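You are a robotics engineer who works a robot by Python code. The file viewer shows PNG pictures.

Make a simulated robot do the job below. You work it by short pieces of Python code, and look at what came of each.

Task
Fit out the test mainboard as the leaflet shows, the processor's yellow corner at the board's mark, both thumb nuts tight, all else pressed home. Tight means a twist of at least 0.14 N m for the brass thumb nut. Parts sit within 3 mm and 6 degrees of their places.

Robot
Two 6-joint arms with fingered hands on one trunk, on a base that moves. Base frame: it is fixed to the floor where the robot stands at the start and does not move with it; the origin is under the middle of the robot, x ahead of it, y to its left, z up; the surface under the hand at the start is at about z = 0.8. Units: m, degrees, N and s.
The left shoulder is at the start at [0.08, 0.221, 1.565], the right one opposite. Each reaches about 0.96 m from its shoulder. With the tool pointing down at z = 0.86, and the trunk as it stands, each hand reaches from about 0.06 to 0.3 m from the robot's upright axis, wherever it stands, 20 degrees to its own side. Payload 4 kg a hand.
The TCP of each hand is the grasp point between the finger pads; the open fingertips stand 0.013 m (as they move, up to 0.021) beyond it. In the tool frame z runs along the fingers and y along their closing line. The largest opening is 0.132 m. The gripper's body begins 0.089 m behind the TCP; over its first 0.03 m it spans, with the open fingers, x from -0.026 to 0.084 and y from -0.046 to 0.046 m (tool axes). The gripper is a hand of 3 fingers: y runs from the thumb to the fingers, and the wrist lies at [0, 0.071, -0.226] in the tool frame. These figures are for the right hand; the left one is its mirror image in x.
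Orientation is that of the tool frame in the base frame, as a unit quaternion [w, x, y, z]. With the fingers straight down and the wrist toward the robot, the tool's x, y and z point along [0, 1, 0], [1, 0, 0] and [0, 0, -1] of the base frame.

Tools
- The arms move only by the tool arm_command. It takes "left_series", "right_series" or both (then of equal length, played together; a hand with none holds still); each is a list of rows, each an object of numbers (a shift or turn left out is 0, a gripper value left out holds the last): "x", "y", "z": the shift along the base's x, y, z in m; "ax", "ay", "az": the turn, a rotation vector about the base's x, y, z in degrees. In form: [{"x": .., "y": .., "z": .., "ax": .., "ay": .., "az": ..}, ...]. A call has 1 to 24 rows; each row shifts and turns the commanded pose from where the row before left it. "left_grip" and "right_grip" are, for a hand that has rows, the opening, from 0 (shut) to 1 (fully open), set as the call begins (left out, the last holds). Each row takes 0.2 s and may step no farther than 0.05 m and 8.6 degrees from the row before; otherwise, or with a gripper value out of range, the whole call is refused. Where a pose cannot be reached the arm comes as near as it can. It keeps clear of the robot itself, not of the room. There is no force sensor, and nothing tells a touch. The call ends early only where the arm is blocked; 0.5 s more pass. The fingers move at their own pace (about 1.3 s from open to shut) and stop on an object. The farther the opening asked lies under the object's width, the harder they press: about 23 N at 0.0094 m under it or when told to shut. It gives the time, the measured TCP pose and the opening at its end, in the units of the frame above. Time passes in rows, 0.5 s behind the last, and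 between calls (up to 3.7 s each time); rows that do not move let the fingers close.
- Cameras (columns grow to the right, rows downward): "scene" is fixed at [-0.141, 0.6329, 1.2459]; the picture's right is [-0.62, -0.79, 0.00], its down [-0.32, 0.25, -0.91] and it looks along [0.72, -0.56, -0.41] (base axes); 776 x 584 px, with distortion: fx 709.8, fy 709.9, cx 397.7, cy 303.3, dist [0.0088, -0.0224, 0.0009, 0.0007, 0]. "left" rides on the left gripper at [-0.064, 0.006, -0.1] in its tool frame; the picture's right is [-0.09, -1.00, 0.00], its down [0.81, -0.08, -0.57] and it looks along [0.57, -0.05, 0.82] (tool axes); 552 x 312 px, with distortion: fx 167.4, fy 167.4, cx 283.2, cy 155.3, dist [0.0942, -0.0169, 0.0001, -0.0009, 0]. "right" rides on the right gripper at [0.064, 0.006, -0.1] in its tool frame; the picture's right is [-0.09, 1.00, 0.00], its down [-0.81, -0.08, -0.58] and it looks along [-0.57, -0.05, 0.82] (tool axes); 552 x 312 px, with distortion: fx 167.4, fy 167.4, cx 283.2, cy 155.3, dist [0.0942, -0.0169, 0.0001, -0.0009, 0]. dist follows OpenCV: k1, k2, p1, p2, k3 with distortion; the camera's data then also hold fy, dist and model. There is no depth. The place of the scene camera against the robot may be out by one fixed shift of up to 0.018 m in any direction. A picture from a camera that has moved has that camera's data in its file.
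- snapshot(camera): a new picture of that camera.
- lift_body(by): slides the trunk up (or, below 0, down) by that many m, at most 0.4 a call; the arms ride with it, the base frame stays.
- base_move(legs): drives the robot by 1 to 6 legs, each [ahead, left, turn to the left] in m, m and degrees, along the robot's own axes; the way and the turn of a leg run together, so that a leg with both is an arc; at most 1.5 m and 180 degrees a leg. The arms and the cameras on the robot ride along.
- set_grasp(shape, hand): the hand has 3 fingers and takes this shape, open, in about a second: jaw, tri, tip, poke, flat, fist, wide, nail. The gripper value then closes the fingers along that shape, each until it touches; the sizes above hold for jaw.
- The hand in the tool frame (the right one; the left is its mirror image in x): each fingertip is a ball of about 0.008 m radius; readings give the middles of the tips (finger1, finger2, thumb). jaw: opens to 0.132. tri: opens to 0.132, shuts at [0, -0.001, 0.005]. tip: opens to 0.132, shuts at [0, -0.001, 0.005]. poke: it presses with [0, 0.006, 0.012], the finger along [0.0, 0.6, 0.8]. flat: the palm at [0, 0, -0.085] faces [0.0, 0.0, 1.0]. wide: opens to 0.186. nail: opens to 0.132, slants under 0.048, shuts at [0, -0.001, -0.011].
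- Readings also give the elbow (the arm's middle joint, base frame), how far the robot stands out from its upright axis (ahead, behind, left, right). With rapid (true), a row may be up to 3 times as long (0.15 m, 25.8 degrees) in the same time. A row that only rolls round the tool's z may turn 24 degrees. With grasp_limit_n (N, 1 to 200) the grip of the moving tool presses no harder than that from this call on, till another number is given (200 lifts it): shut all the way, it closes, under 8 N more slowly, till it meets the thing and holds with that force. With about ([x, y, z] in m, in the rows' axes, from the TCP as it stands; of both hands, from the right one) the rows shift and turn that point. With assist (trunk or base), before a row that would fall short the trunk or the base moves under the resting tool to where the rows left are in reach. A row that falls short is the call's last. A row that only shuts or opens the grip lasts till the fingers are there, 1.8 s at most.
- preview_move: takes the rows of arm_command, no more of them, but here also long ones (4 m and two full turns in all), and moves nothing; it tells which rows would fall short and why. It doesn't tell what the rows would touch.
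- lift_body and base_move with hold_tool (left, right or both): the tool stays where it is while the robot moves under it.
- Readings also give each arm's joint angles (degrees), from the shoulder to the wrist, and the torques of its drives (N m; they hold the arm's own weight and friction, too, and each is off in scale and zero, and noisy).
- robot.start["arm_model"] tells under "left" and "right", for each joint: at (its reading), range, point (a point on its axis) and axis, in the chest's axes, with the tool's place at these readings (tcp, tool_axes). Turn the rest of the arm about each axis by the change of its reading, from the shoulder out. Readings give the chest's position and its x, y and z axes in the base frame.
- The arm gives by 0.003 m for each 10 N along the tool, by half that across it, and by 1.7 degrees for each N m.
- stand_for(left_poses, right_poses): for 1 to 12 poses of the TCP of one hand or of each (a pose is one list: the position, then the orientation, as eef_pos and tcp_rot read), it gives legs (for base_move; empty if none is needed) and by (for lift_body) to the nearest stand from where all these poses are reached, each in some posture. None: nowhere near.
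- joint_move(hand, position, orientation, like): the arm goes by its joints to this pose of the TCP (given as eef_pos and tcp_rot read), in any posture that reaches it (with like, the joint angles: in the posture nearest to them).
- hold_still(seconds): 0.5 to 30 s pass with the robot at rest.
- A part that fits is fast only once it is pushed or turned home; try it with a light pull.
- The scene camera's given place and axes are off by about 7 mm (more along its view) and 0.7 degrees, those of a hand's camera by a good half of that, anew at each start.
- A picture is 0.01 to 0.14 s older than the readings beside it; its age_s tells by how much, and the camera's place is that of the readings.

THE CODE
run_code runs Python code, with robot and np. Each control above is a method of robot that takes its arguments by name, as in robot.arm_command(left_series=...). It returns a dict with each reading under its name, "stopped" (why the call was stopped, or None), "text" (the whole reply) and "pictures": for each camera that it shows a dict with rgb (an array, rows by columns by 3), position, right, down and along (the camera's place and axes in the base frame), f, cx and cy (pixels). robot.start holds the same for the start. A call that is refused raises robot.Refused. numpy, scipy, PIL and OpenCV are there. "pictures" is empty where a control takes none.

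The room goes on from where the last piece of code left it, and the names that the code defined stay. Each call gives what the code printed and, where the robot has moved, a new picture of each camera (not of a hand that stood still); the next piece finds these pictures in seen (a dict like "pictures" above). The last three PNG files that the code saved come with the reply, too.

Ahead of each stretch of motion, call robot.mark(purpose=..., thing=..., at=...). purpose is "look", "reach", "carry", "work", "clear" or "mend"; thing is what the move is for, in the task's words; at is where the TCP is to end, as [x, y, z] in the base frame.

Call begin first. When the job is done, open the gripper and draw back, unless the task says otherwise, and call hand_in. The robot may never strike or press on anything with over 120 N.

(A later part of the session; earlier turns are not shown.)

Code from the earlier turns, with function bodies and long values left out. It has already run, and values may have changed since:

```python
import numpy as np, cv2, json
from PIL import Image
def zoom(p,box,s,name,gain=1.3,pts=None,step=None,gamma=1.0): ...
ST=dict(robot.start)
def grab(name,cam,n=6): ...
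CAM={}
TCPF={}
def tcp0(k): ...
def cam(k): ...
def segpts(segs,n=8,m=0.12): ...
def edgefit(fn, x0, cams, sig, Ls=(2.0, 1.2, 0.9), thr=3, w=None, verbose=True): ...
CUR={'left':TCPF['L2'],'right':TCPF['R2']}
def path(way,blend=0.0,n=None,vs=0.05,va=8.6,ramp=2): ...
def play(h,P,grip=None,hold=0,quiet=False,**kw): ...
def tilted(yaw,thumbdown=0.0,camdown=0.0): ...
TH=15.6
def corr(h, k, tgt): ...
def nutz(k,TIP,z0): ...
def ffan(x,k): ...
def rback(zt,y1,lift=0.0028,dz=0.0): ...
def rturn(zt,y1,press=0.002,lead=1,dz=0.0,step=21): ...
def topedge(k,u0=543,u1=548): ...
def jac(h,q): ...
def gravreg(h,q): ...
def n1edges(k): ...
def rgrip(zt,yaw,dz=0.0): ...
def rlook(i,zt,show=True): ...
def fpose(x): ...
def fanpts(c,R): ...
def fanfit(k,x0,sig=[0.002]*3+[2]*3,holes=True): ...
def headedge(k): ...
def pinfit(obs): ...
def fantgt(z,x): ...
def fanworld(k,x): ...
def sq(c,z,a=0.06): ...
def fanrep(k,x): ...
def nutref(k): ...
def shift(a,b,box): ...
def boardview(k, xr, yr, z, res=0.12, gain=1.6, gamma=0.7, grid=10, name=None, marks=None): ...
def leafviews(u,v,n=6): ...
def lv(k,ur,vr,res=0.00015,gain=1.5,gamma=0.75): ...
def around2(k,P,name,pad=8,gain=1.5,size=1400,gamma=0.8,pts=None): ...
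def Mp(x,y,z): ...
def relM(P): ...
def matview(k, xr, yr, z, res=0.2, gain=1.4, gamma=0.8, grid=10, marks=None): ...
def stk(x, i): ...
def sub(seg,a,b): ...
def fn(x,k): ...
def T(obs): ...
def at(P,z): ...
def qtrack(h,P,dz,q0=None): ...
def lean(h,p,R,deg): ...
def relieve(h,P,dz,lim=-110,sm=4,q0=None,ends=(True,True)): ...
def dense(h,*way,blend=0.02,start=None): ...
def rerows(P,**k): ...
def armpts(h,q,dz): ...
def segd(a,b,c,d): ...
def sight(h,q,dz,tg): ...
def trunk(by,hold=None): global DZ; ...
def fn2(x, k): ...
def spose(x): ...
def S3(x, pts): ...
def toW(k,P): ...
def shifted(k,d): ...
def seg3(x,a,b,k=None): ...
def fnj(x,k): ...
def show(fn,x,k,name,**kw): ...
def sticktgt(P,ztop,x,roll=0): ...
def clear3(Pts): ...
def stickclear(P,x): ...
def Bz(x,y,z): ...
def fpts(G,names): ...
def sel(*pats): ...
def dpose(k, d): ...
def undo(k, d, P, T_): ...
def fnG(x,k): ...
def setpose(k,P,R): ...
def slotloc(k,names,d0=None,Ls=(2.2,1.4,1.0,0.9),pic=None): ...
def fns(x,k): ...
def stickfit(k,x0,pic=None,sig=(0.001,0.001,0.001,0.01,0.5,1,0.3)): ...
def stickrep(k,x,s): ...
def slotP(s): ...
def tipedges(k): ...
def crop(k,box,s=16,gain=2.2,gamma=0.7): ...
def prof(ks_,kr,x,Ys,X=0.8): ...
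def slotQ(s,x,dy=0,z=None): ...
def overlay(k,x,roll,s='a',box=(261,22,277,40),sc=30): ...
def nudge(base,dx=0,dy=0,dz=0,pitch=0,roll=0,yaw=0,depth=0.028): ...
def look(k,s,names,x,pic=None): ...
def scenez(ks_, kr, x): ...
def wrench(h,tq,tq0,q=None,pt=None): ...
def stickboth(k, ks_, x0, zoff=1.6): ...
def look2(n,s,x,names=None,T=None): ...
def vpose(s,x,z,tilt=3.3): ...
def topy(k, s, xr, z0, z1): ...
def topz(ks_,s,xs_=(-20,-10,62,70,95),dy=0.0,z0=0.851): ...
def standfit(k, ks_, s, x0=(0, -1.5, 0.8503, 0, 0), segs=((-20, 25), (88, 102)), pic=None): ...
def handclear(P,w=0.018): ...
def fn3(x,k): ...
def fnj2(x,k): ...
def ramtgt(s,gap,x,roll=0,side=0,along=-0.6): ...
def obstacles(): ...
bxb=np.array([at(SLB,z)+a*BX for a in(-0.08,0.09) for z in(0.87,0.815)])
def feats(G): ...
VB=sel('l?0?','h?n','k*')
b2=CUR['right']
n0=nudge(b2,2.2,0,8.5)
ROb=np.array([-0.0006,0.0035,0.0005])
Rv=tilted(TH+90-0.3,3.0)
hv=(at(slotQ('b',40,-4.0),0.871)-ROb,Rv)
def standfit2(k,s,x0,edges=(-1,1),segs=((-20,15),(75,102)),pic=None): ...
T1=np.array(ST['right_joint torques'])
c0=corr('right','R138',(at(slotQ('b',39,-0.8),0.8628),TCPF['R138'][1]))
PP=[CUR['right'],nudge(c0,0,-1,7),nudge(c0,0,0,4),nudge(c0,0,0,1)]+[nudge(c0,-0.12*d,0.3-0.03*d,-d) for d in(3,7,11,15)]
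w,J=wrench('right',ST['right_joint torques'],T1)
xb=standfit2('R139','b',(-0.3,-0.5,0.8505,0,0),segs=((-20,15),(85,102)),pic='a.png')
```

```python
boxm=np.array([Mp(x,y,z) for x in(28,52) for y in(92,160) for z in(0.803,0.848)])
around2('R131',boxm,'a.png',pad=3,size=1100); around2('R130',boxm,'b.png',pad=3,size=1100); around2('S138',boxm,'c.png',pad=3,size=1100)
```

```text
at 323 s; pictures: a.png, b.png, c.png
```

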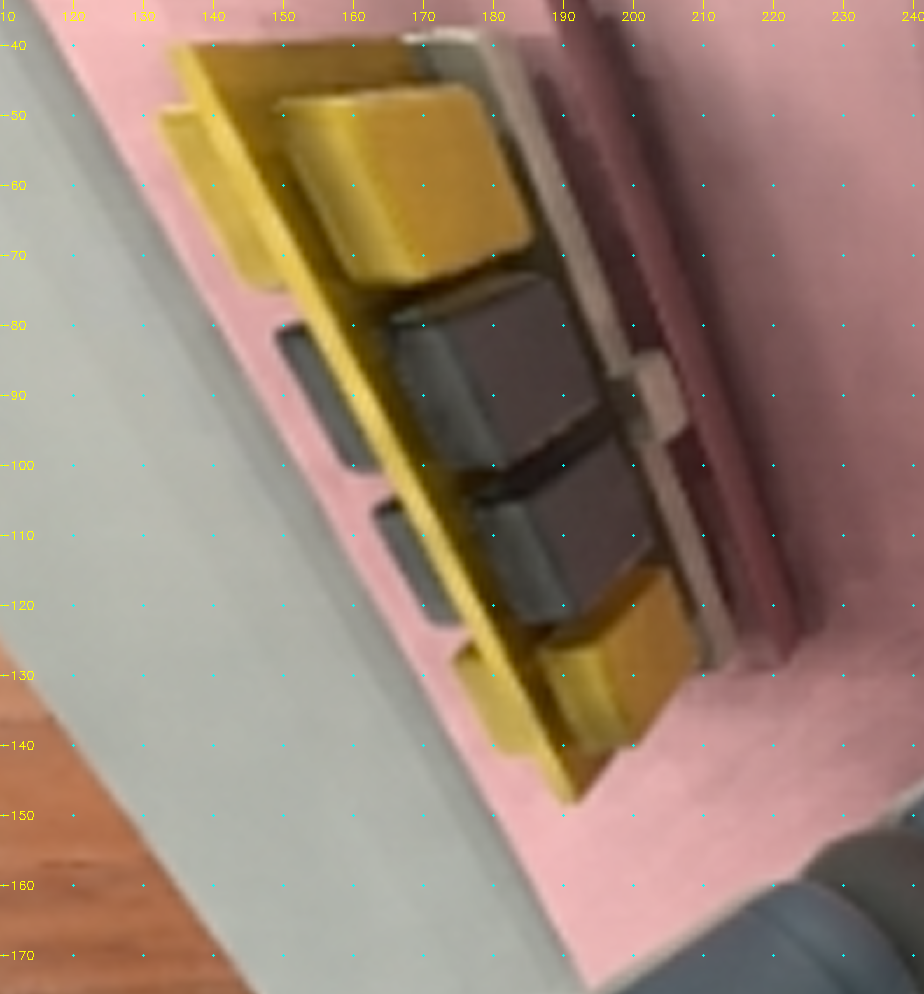

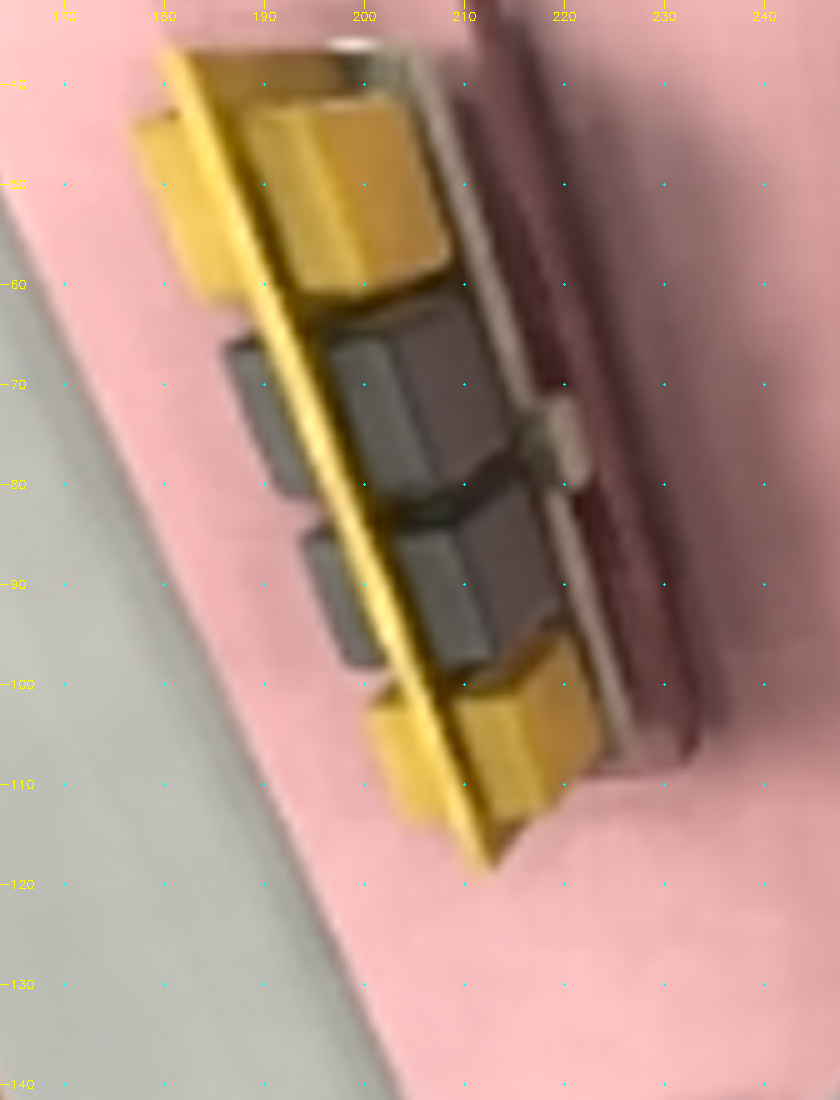

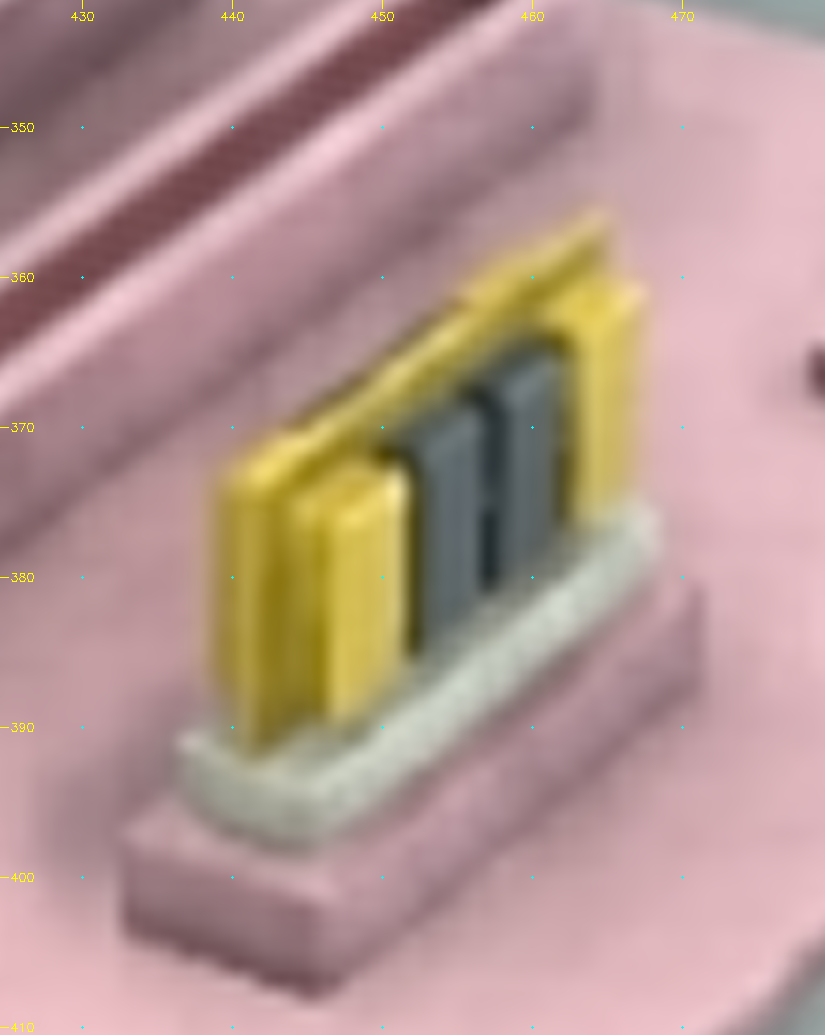

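```python
import inspect
import os
Q=np.array([Mp(40+dx,125+dy,z) for dx in(-16,16) for dy in(-36,36) for z in(0.803,0.85)])
ims=[]
for k in ['R130','R131','R113','R112','R111','R110','S139','L36','L101','L133']:
    try:
        around2(k,Q,'t.png',size=500); im=np.array(Image.open('t.png').convert('RGB'))
        c=np.zeros((520,520,3),np.uint8); hh,ww=im.shape[:2]; c[:min(hh,520),:min(ww,520)]=im[:520,:520]
        cv2.putText(c,k,(60,40),0,0.8,(255,0,0),2); ims.append(c)
    except Exception as e: print(k,e)
while len(ims)%4: ims.append(np.zeros((520,520,3),np.uint8))
Image.fromarray(np.vstack([np.hstack(ims[i:i+4]) for i in range(0,len(ims),4)])).save('a.png')
```

```text
at 323 s; pictures: t.png
```

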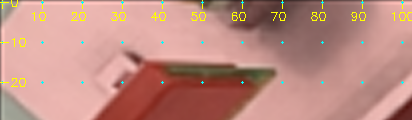

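View /workdir/runs/start0/a.png

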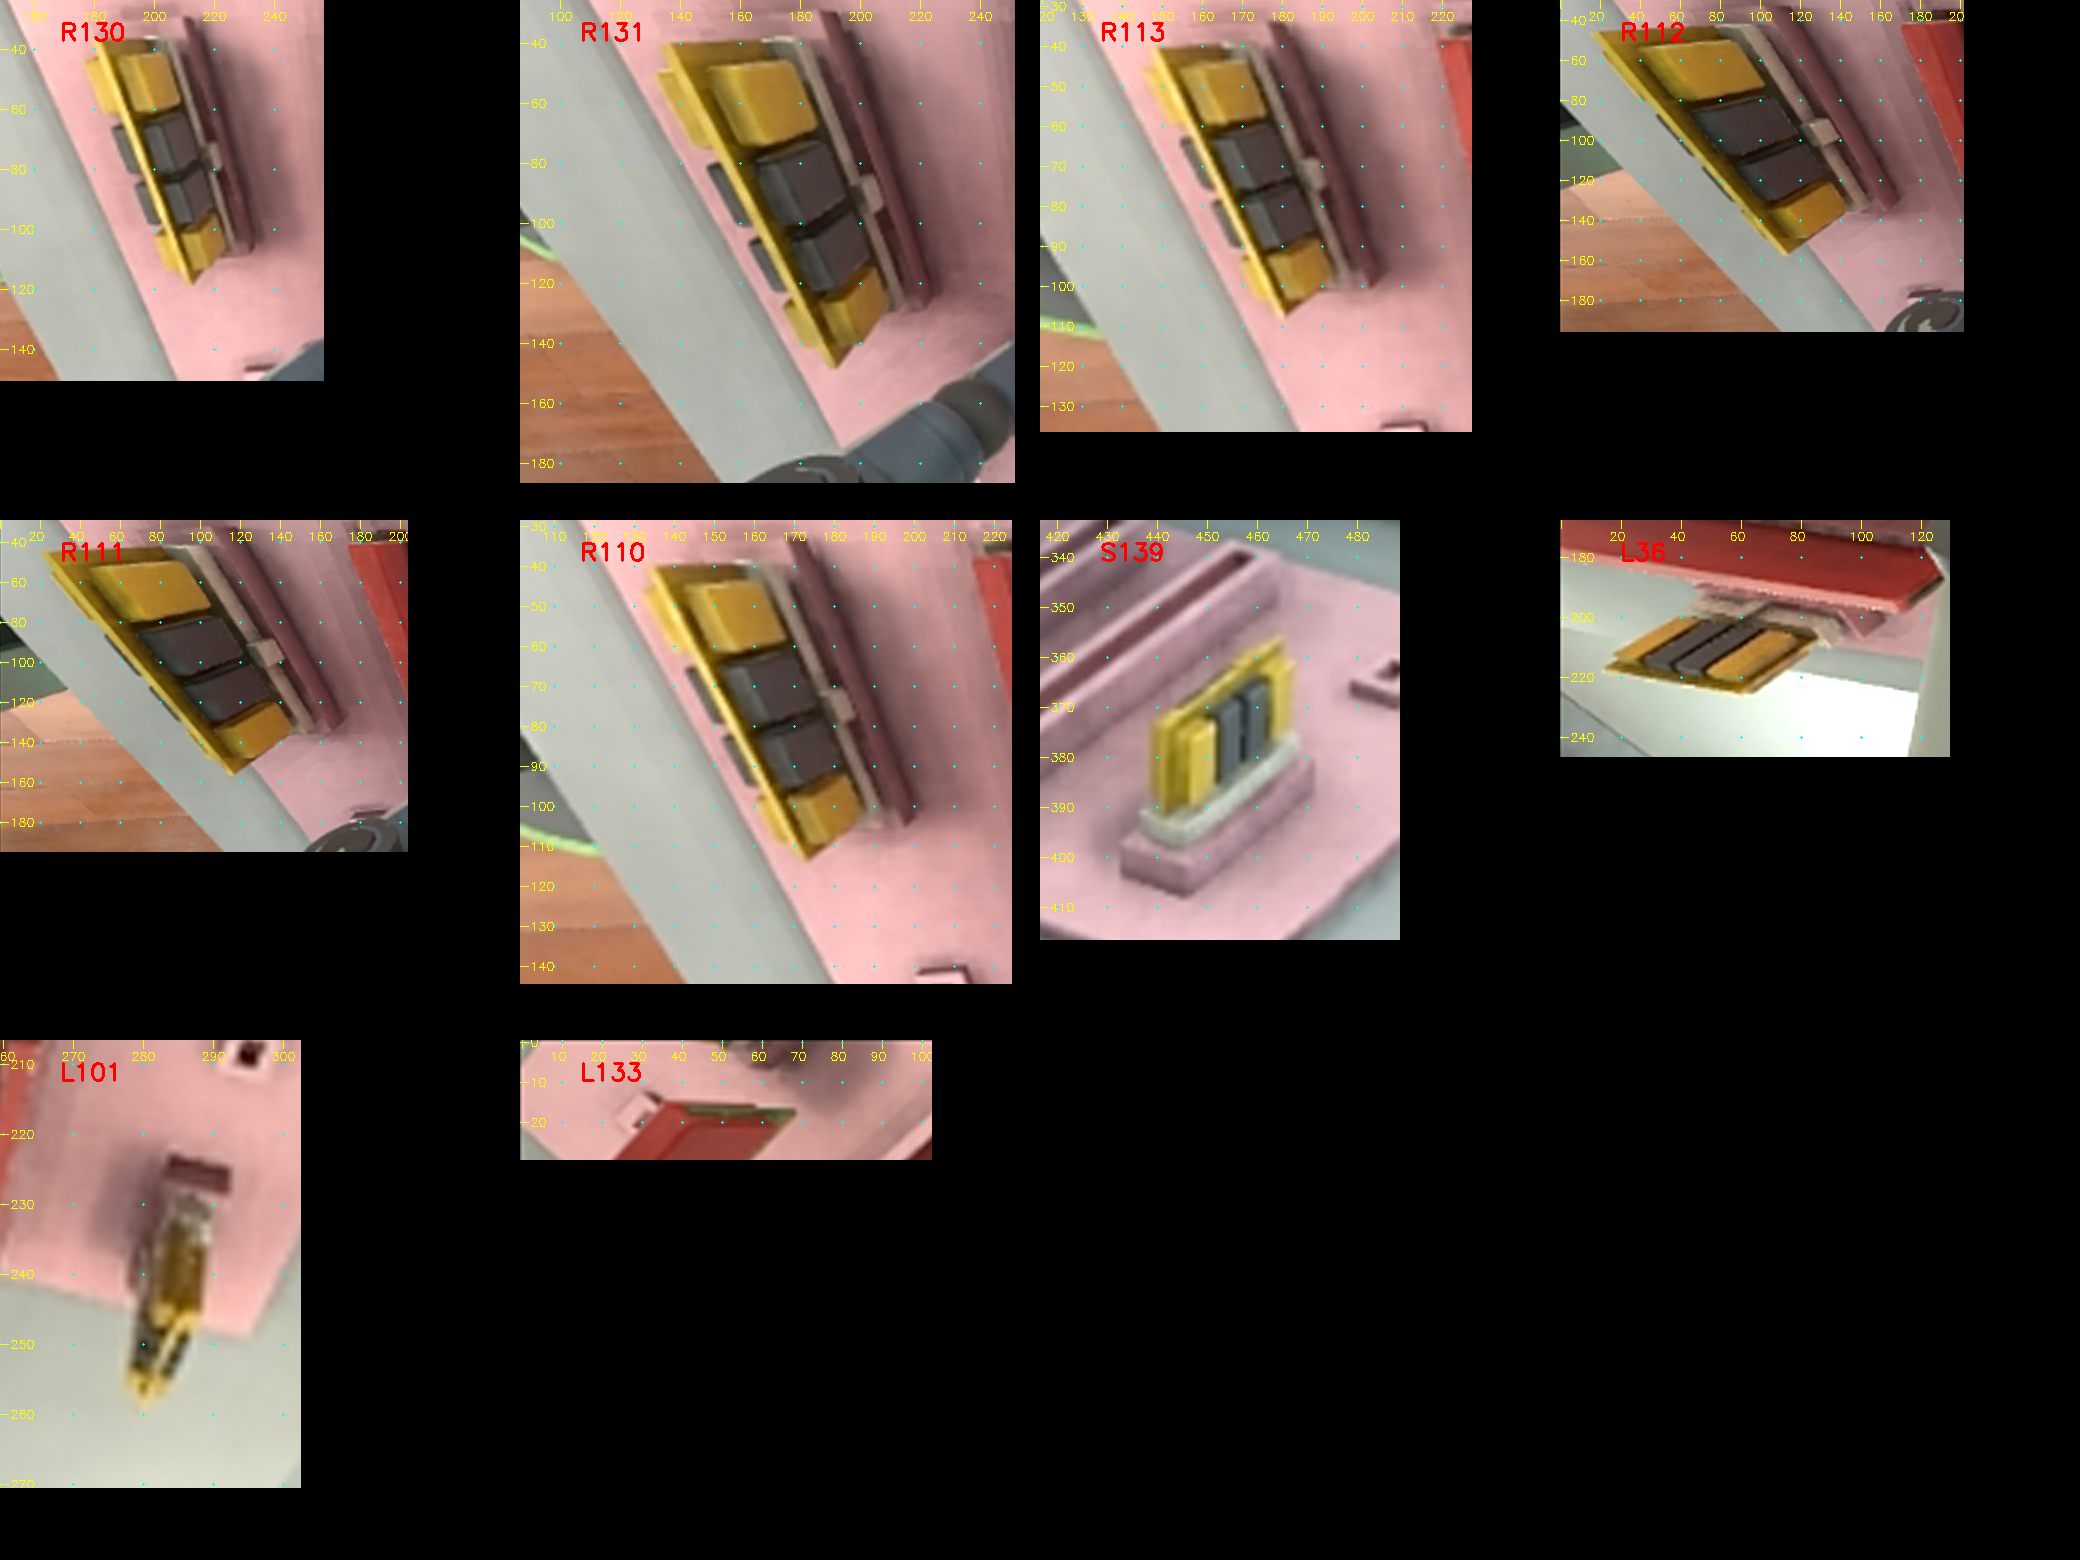

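```python
zoom(cam('R131'),(120,20,240,160),9,'a.png',gain=1.4,gamma=0.8)
zoom(cam('R112'),(10,20,190,170),7,'b.png',gain=1.5,gamma=0.75)
zoom(cam('R130'),(165,20,245,130),11,'c.png',gain=1.4,gamma=0.8)
for k in ['R110','R111','R112','R113','R130','R131']: print(k,relM(tcp0(k)[0]),relM(cam(k)['position']),k in CAM, k in TCPF)
```

```text
R110 [[129.15  95.56 899.42]] [[130.4  159.51 996.15]] False False
R111 [[129.29  95.02 836.13]] [[130.55 158.99 932.85]] False False
R112 [[131.23  95.6  836.4 ]] [[132.46 159.53 933.15]] False False
R113 [[129.9   95.68 916.93]] [[ 131.13  159.64 1013.65]] False False
R130 [[ 88.63  94.57 880.35]] [[ 90.23 158.56 977.05]] False False
R131 [[ 88.88  95.5  837.92]] [[ 90.28 159.47 934.64]] False False
at 323 s; pictures: a.png, b.png, c.png
```

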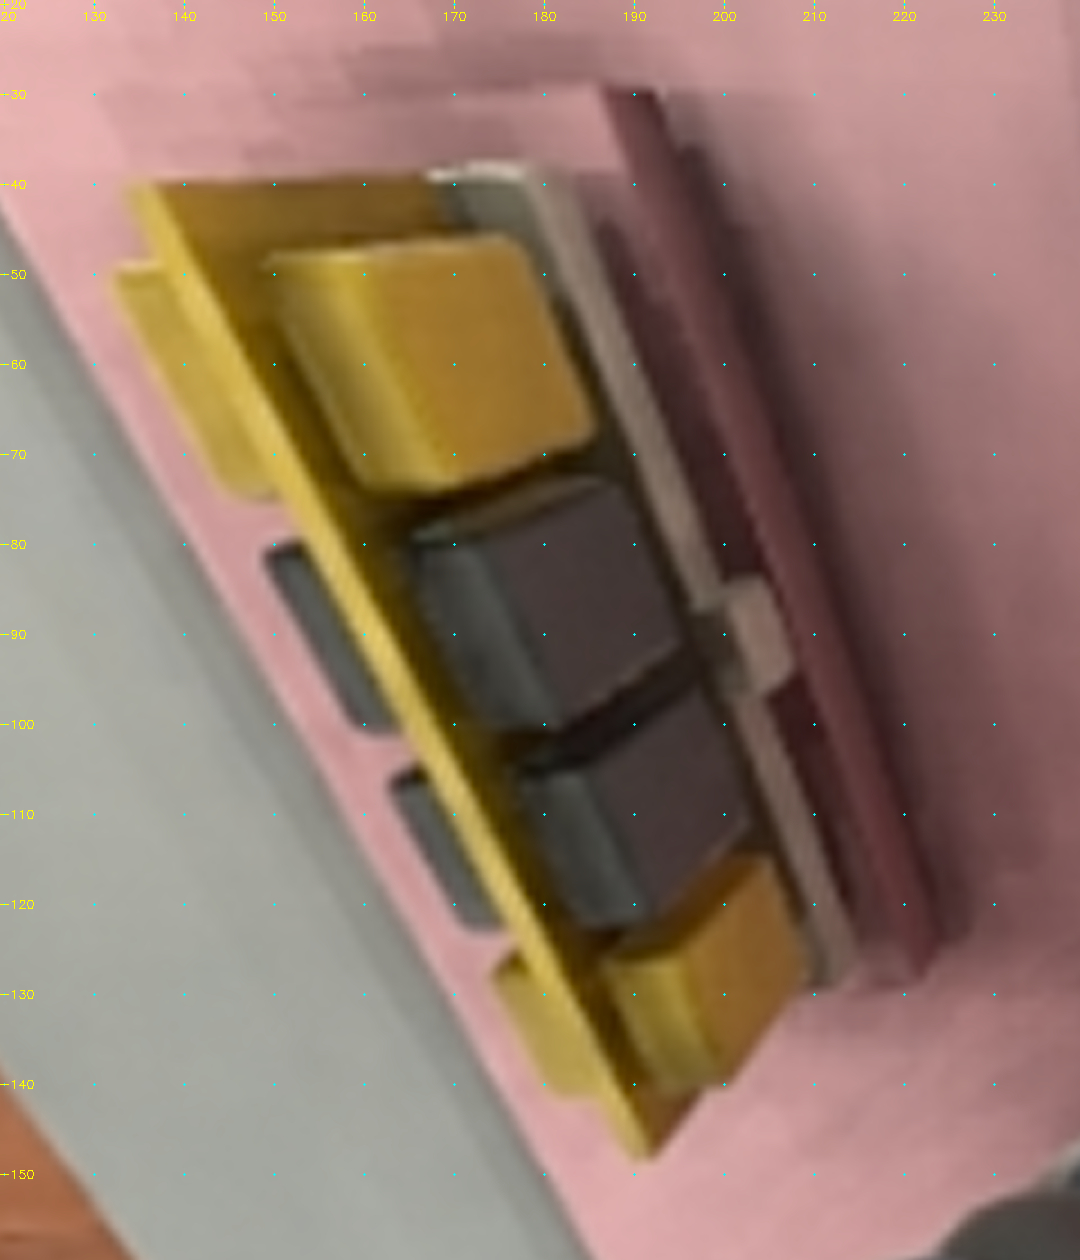

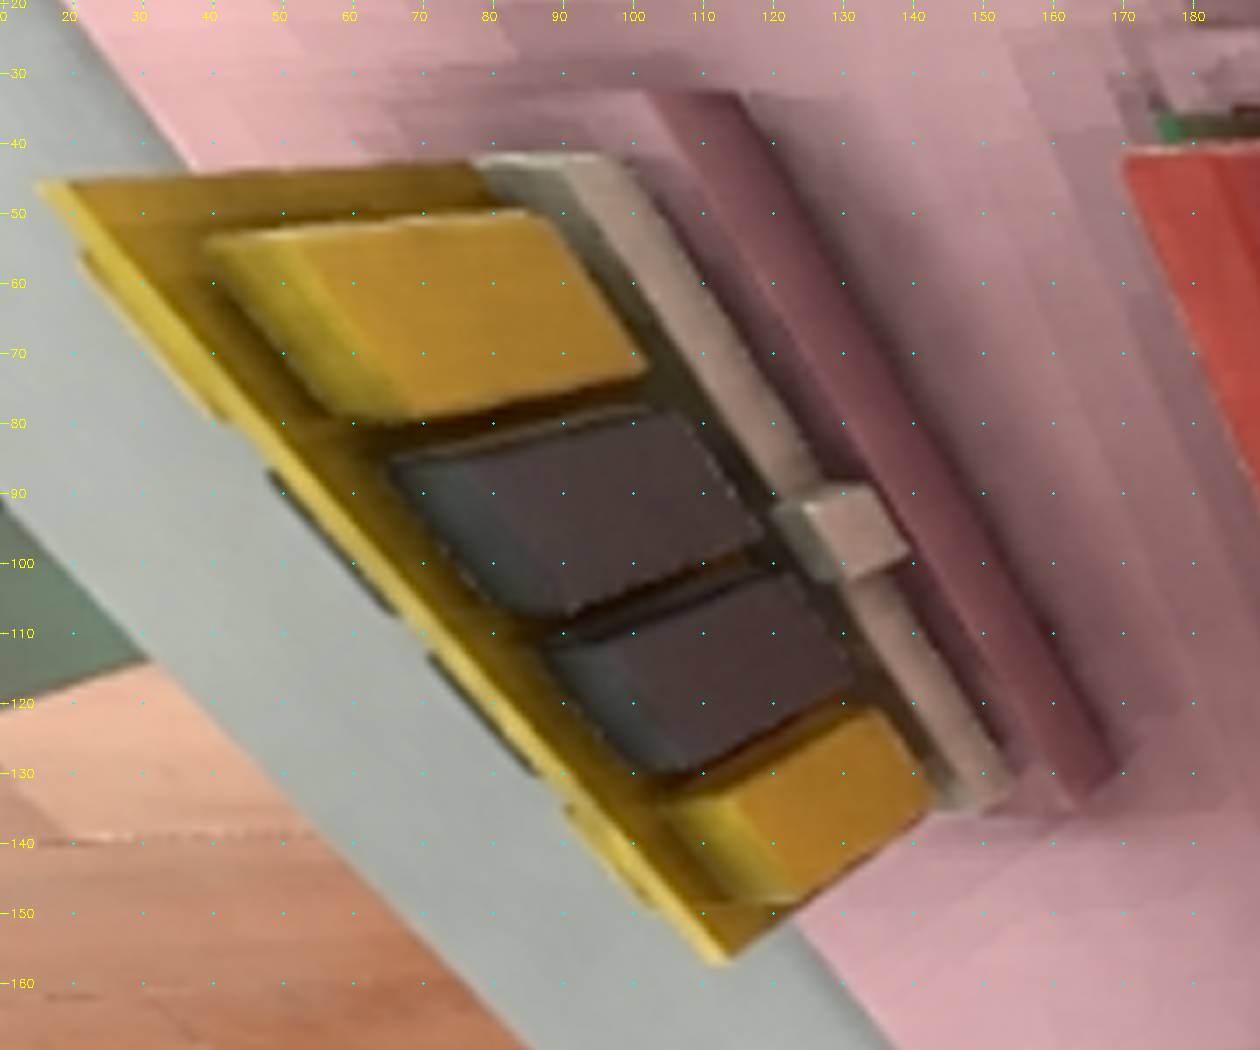

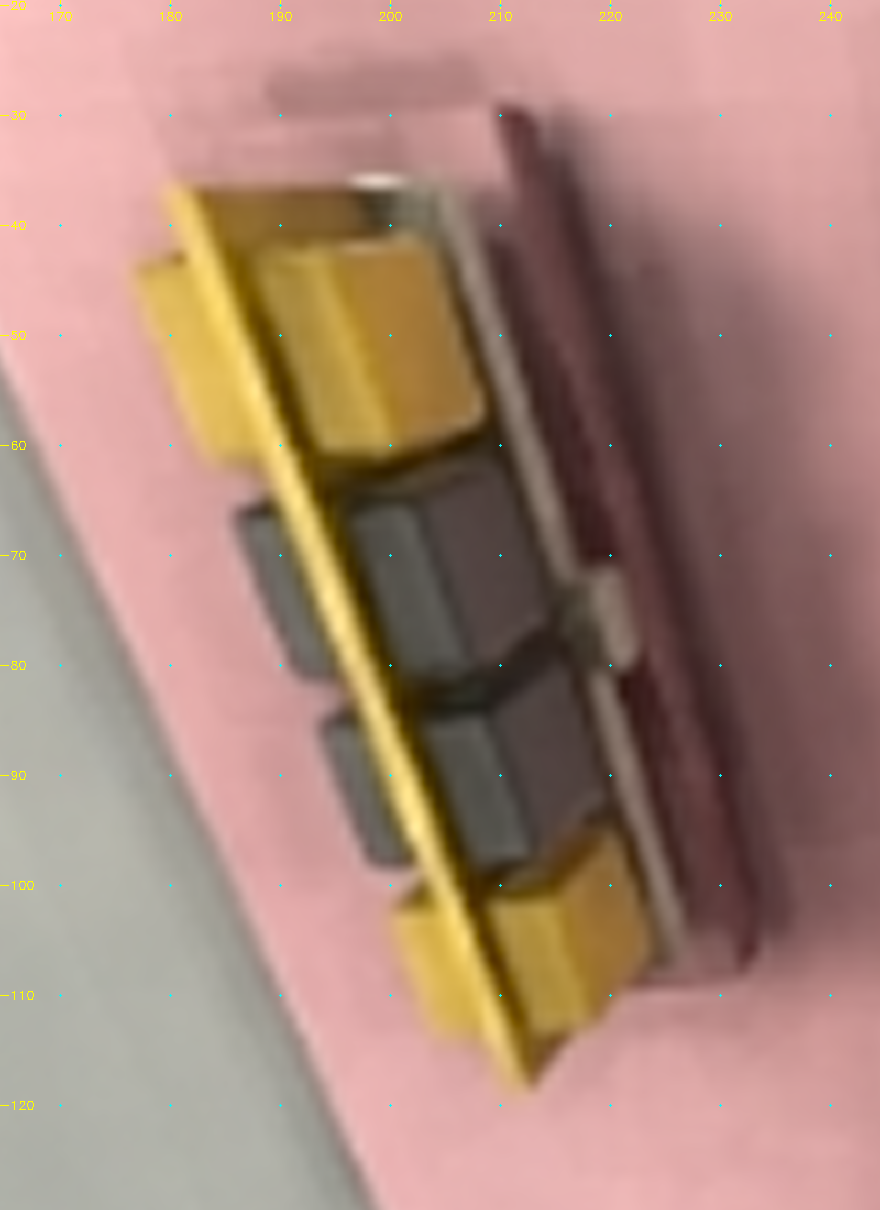

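```python
KS=['R131','R112','R130']
pp={'rim L far':[(136.5,40),(19,46),(182,36.3)],'rim R far':[(192.5,148),(114.5,156.8),(213,118.3)],
'blk0 top L out':[(159.5,48),(50,52.7),(193.5,42.5)],'blk0 top R out':[(169.5,73.5),(68,79),(200.5,60.5)],
'blk0 bot L out':[(177,46),(87.5,49.7),(203.7,41.5)],'blk0 bot R out':[(185.5,67.5),(102.5,72.5),(208.8,57.5)],
'blk3 top L out':[(196,125.5),(114,133),(214.5,100.5)],'blk3 top R out':[(200,139.5),(123,148.5),(218.3,112.8)],
'blk1 top L out':[(173,78.7),(76,84),(202.3,65)],'blk1 top R out':[(181.7,100),(90.5,107),(207.7,81.3)],
'blk2 top L out':[(185,105),(97,111.3),(209,84.3)],'blk2 top R out':[(191,121.5),(108,129),(213,97.5)],
'plug top L':[(178,39),(90,42),(204,36.5)],'hold top L':[(186,29.5),(102,32.7),(209.7,29.3)],'hold bot L':[(192.5,29.5),(115,33),(212.5,29.5)],
'hold top R':[(221,128),(163.5,135),(232.3,107.5)],'tab top L':[(200,85),(124.5,91),(218,72)],'tab top R':[(204,96.5),(131,102),(220.3,80.5)]}
for n,v in pp.items(): print(n,end=' '); T(list(zip(KS,v)))
```

```text
rim L far [ 35.53 160.48 845.69] [[0.1, 0.1], [-0.4, -0.4], [0.1, 0.2]]
rim R far [ 35.37 108.41 845.22] [[0.1, 0.3], [-0.6, -0.9], [0.3, 0.5]]
blk0 top L out [ 39.25 157.41 840.28] [[-1.4, 0.2], [0.8, 0.2], [0.6, -0.3]]
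blk0 top R out [ 40.03 147.76 842.29] [[-0.1, 0.1], [0.1, 0.0], [0.0, -0.1]]
blk0 bot L out [ 39.94 157.43 823.73] [[-0.1, 0.1], [0.2, 0.3], [-0.0, -0.3]]
blk0 bot R out [ 39.96 147.7  824.02] [[0.1, 0.3], [-0.2, -0.4], [0.0, 0.0]]
blk3 top L out [ 39.97 120.72 840.79] [[-1.1, 0.1], [-0.2, -0.7], [0.8, 0.5]]
blk3 top R out [ 39.78 111.66 842.1 ] [[-0.1, 0.8], [-0.3, -1.0], [0.2, 0.2]]
blk1 top L out [ 39.27 145.12 839.94] [[0.0, 0.2], [0.3, 0.3], [-0.1, -0.4]]
blk1 top R out [ 39.8  135.27 841.97] [[0.2, 0.7], [0.0, -0.2], [-0.2, -0.4]]
blk2 top L out [ 39.44 132.57 840.38] [[-0.1, -0.1], [-0.2, -0.2], [0.1, 0.2]]
blk2 top R out [ 39.47 123.56 841.77] [[0.2, 0.2], [-0.4, -0.5], [0.0, 0.2]]
plug top L [ 39.96 160.27 819.59] [[-0.2, -0.0], [0.5, 0.6], [-0.0, -0.4]]
hold top L [ 43.67 164.01 813.75] [[0.1, 0.0], [0.1, 0.3], [-0.1, -0.2]]
hold bot L [ 43.3  164.08 804.2 ] [[-0.4, 0.3], [0.2, 0.1], [0.2, -0.2]]
hold top R [ 43.64 105.34 813.78] [[0.5, 0.5], [-0.8, -1.2], [0.1, 0.6]]
tab top L [ 42.82 137.68 821.48] [[-0.1, 0.8], [-0.1, -0.5], [0.1, -0.2]]
tab top R [ 42.74 131.35 821.84] [[-0.3, 0.2], [0.0, -0.2], [0.2, 0.0]]
at 323 s; pictures: none, as the robot has not moved
```

```python
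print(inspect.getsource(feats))
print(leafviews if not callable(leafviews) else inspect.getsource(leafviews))
Q=np.array([Bz(45+dx,-136+dy,z) for dx in(-40,40) for dy in(-18,22) for z in(0.816,0.83)])
around2('R134',Q,'a.png',size=1000)
around2('R139',Q,'b.png',size=1000)
```

```text
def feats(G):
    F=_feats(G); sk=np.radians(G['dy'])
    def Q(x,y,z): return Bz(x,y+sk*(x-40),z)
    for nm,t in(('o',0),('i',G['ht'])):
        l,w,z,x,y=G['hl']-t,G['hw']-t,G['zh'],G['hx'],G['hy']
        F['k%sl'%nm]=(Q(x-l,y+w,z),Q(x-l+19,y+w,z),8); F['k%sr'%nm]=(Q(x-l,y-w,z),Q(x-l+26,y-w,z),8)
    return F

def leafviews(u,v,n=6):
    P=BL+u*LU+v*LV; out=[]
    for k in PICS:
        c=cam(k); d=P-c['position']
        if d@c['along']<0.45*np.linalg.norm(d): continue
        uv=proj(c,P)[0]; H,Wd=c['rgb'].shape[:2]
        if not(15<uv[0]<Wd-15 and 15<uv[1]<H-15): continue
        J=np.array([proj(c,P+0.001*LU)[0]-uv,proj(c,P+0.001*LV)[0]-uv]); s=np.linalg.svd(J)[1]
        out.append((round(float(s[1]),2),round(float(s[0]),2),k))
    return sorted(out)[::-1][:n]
at 323 s; pictures: a.png, b.png
```

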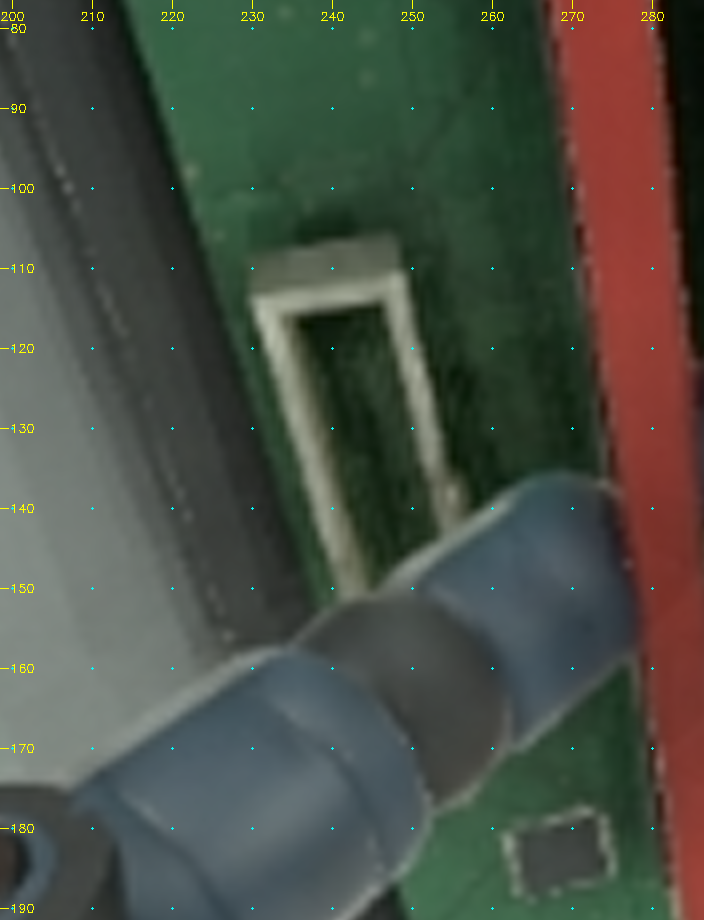

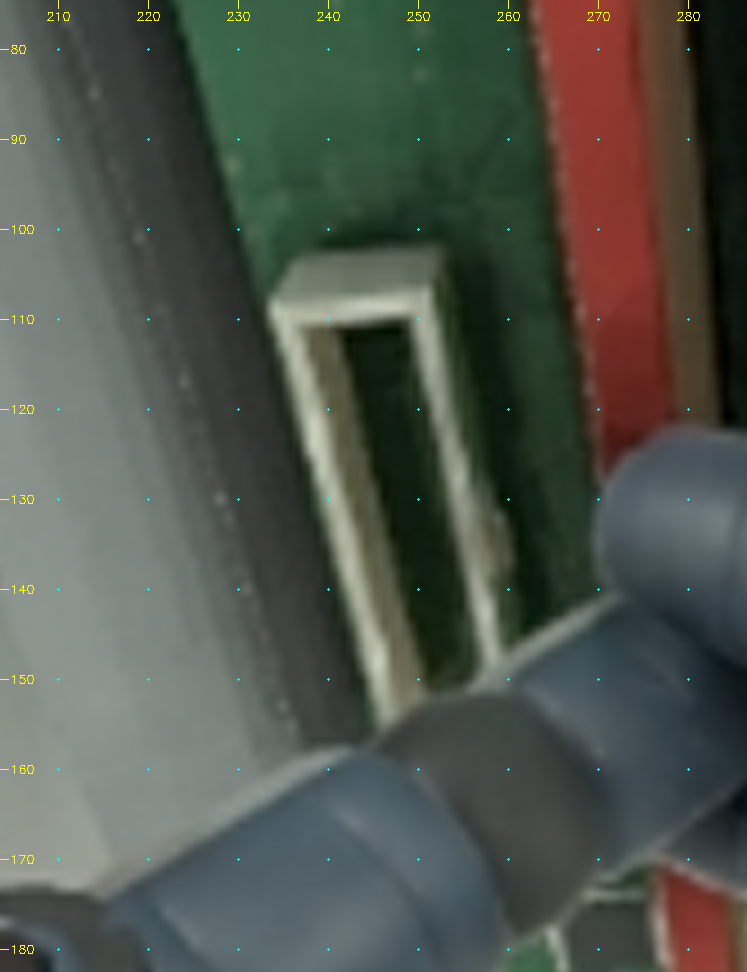

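```python
for u,v in [(0.1,0.05),(0.2,0.05),(0.3,0.05),(0.38,0.05),(0.3,0.15),(0.3,0.25)]: print(u,v,leafviews(u,v))
k=leafviews(0.2,0.15)[0][2]
Image.fromarray(lv('S139',(0,0.425),(0,0.305),res=0.0003)).save('a.png')
```

```text
0.1 0.05 [(1.48, 2.85, 'R111'), (1.47, 2.8, 'R112'), (1.19, 2.13, 'R130'), (1.04, 1.44, 'R110'), (0.99, 1.55, 'R133'), (0.96, 1.24, 'R113')]
0.2 0.05 [(0.93, 2.05, 'L56'), (0.93, 2.04, 'L54'), (0.89, 1.92, 'L65'), (0.86, 1.29, 'L70'), (0.86, 1.27, 'L62'), (0.85, 1.27, 'L66')]
0.3 0.05 [(1.22, 2.61, 'L44'), (1.19, 2.16, 'L71'), (1.16, 2.06, 'R95'), (1.14, 2.31, 'L43'), (1.13, 2.0, 'L58'), (1.11, 2.2, 'L42')]
0.38 0.05 [(1.28, 2.38, 'R91'), (1.15, 2.11, 'R83'), (1.1, 1.96, 'R89'), (1.1, 1.96, 'R87'), (1.08, 1.92, 'R85'), (1.07, 1.86, 'R92')]
0.3 0.15 [(0.55, 1.51, 'R133'), (0.49, 1.38, 'R113'), (0.41, 0.64, 'S98'), (0.41, 0.64, 'S96'), (0.41, 0.64, 'S95'), (0.41, 0.64, 'S94')]
0.3 0.25 [(0.41, 0.65, 'S98'), (0.41, 0.65, 'S96'), (0.41, 0.65, 'S95'), (0.41, 0.65, 'S94'), (0.41, 0.65, 'S93'), (0.41, 0.65, 'S92')]
at 323 s; pictures: a.png
```

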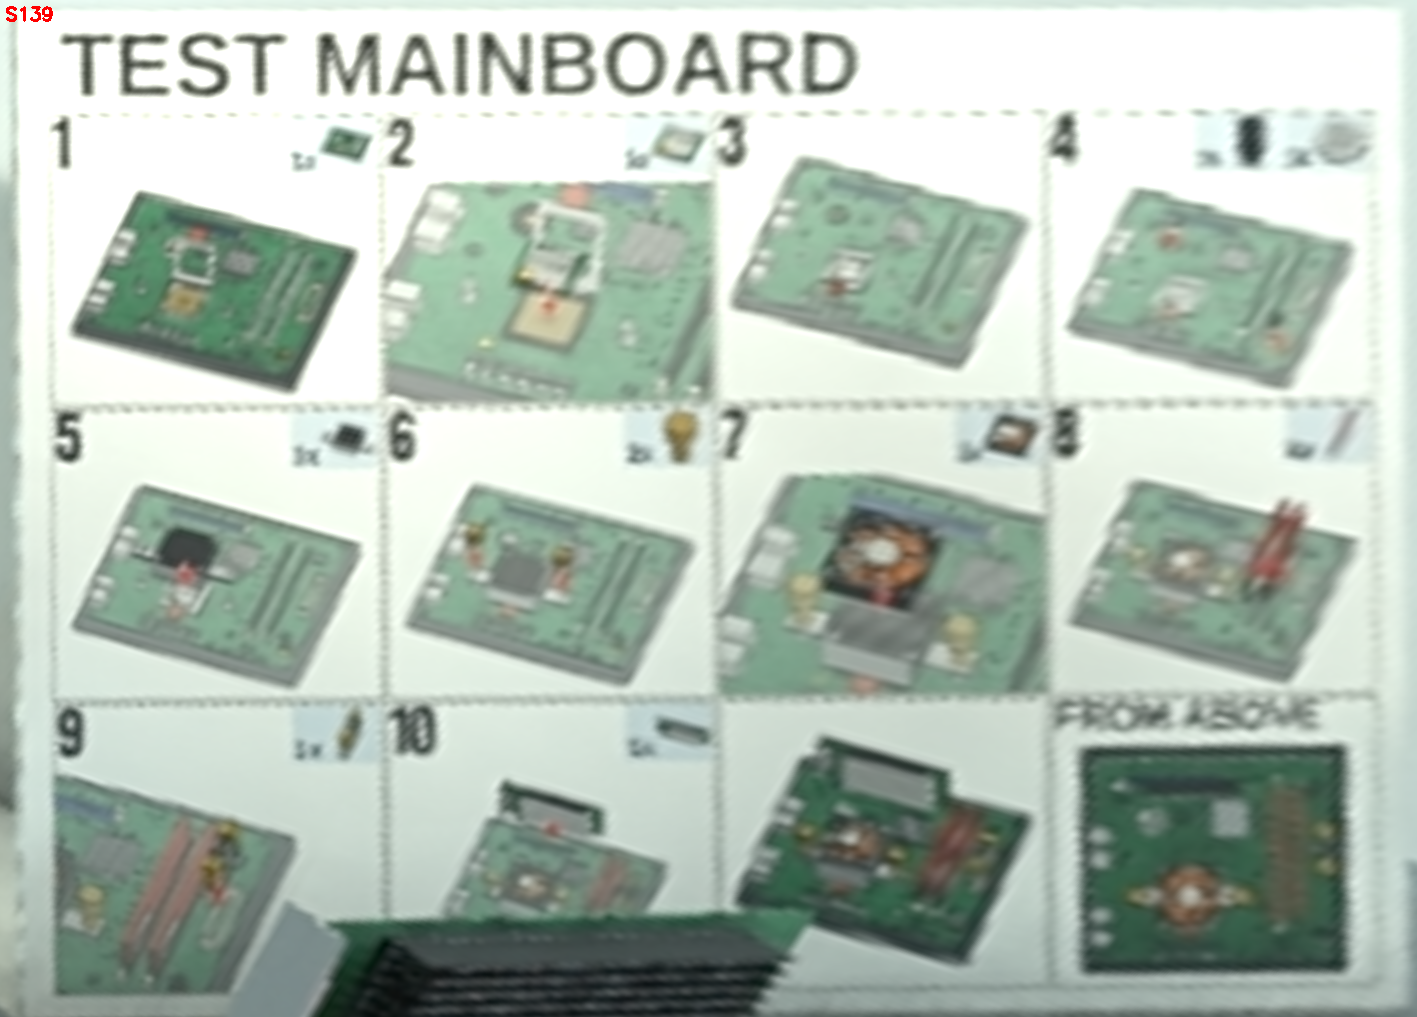

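```python
a=[lv(k,(0.005,0.125),(0.0,0.105),res=0.00018,gain=1.3) for k in ['R111','R112','R130','R110']]
Image.fromarray(np.vstack([np.hstack(a[:2]),np.hstack(a[2:])])).save('a.png')
a=[lv(k,(0.31,0.42),(0.0,0.105),res=0.00018,gain=1.3) for k in ['R91','R83']]+[lv(k,(0.21,0.32),(0.0,0.105),res=0.00018,gain=1.3) for k in ['L44','R95']]
Image.fromarray(np.vstack([np.hstack(a[:2]),np.hstack(a[2:])])).save('b.png')
```

```text
at 323 s; pictures: a.png, b.png
```

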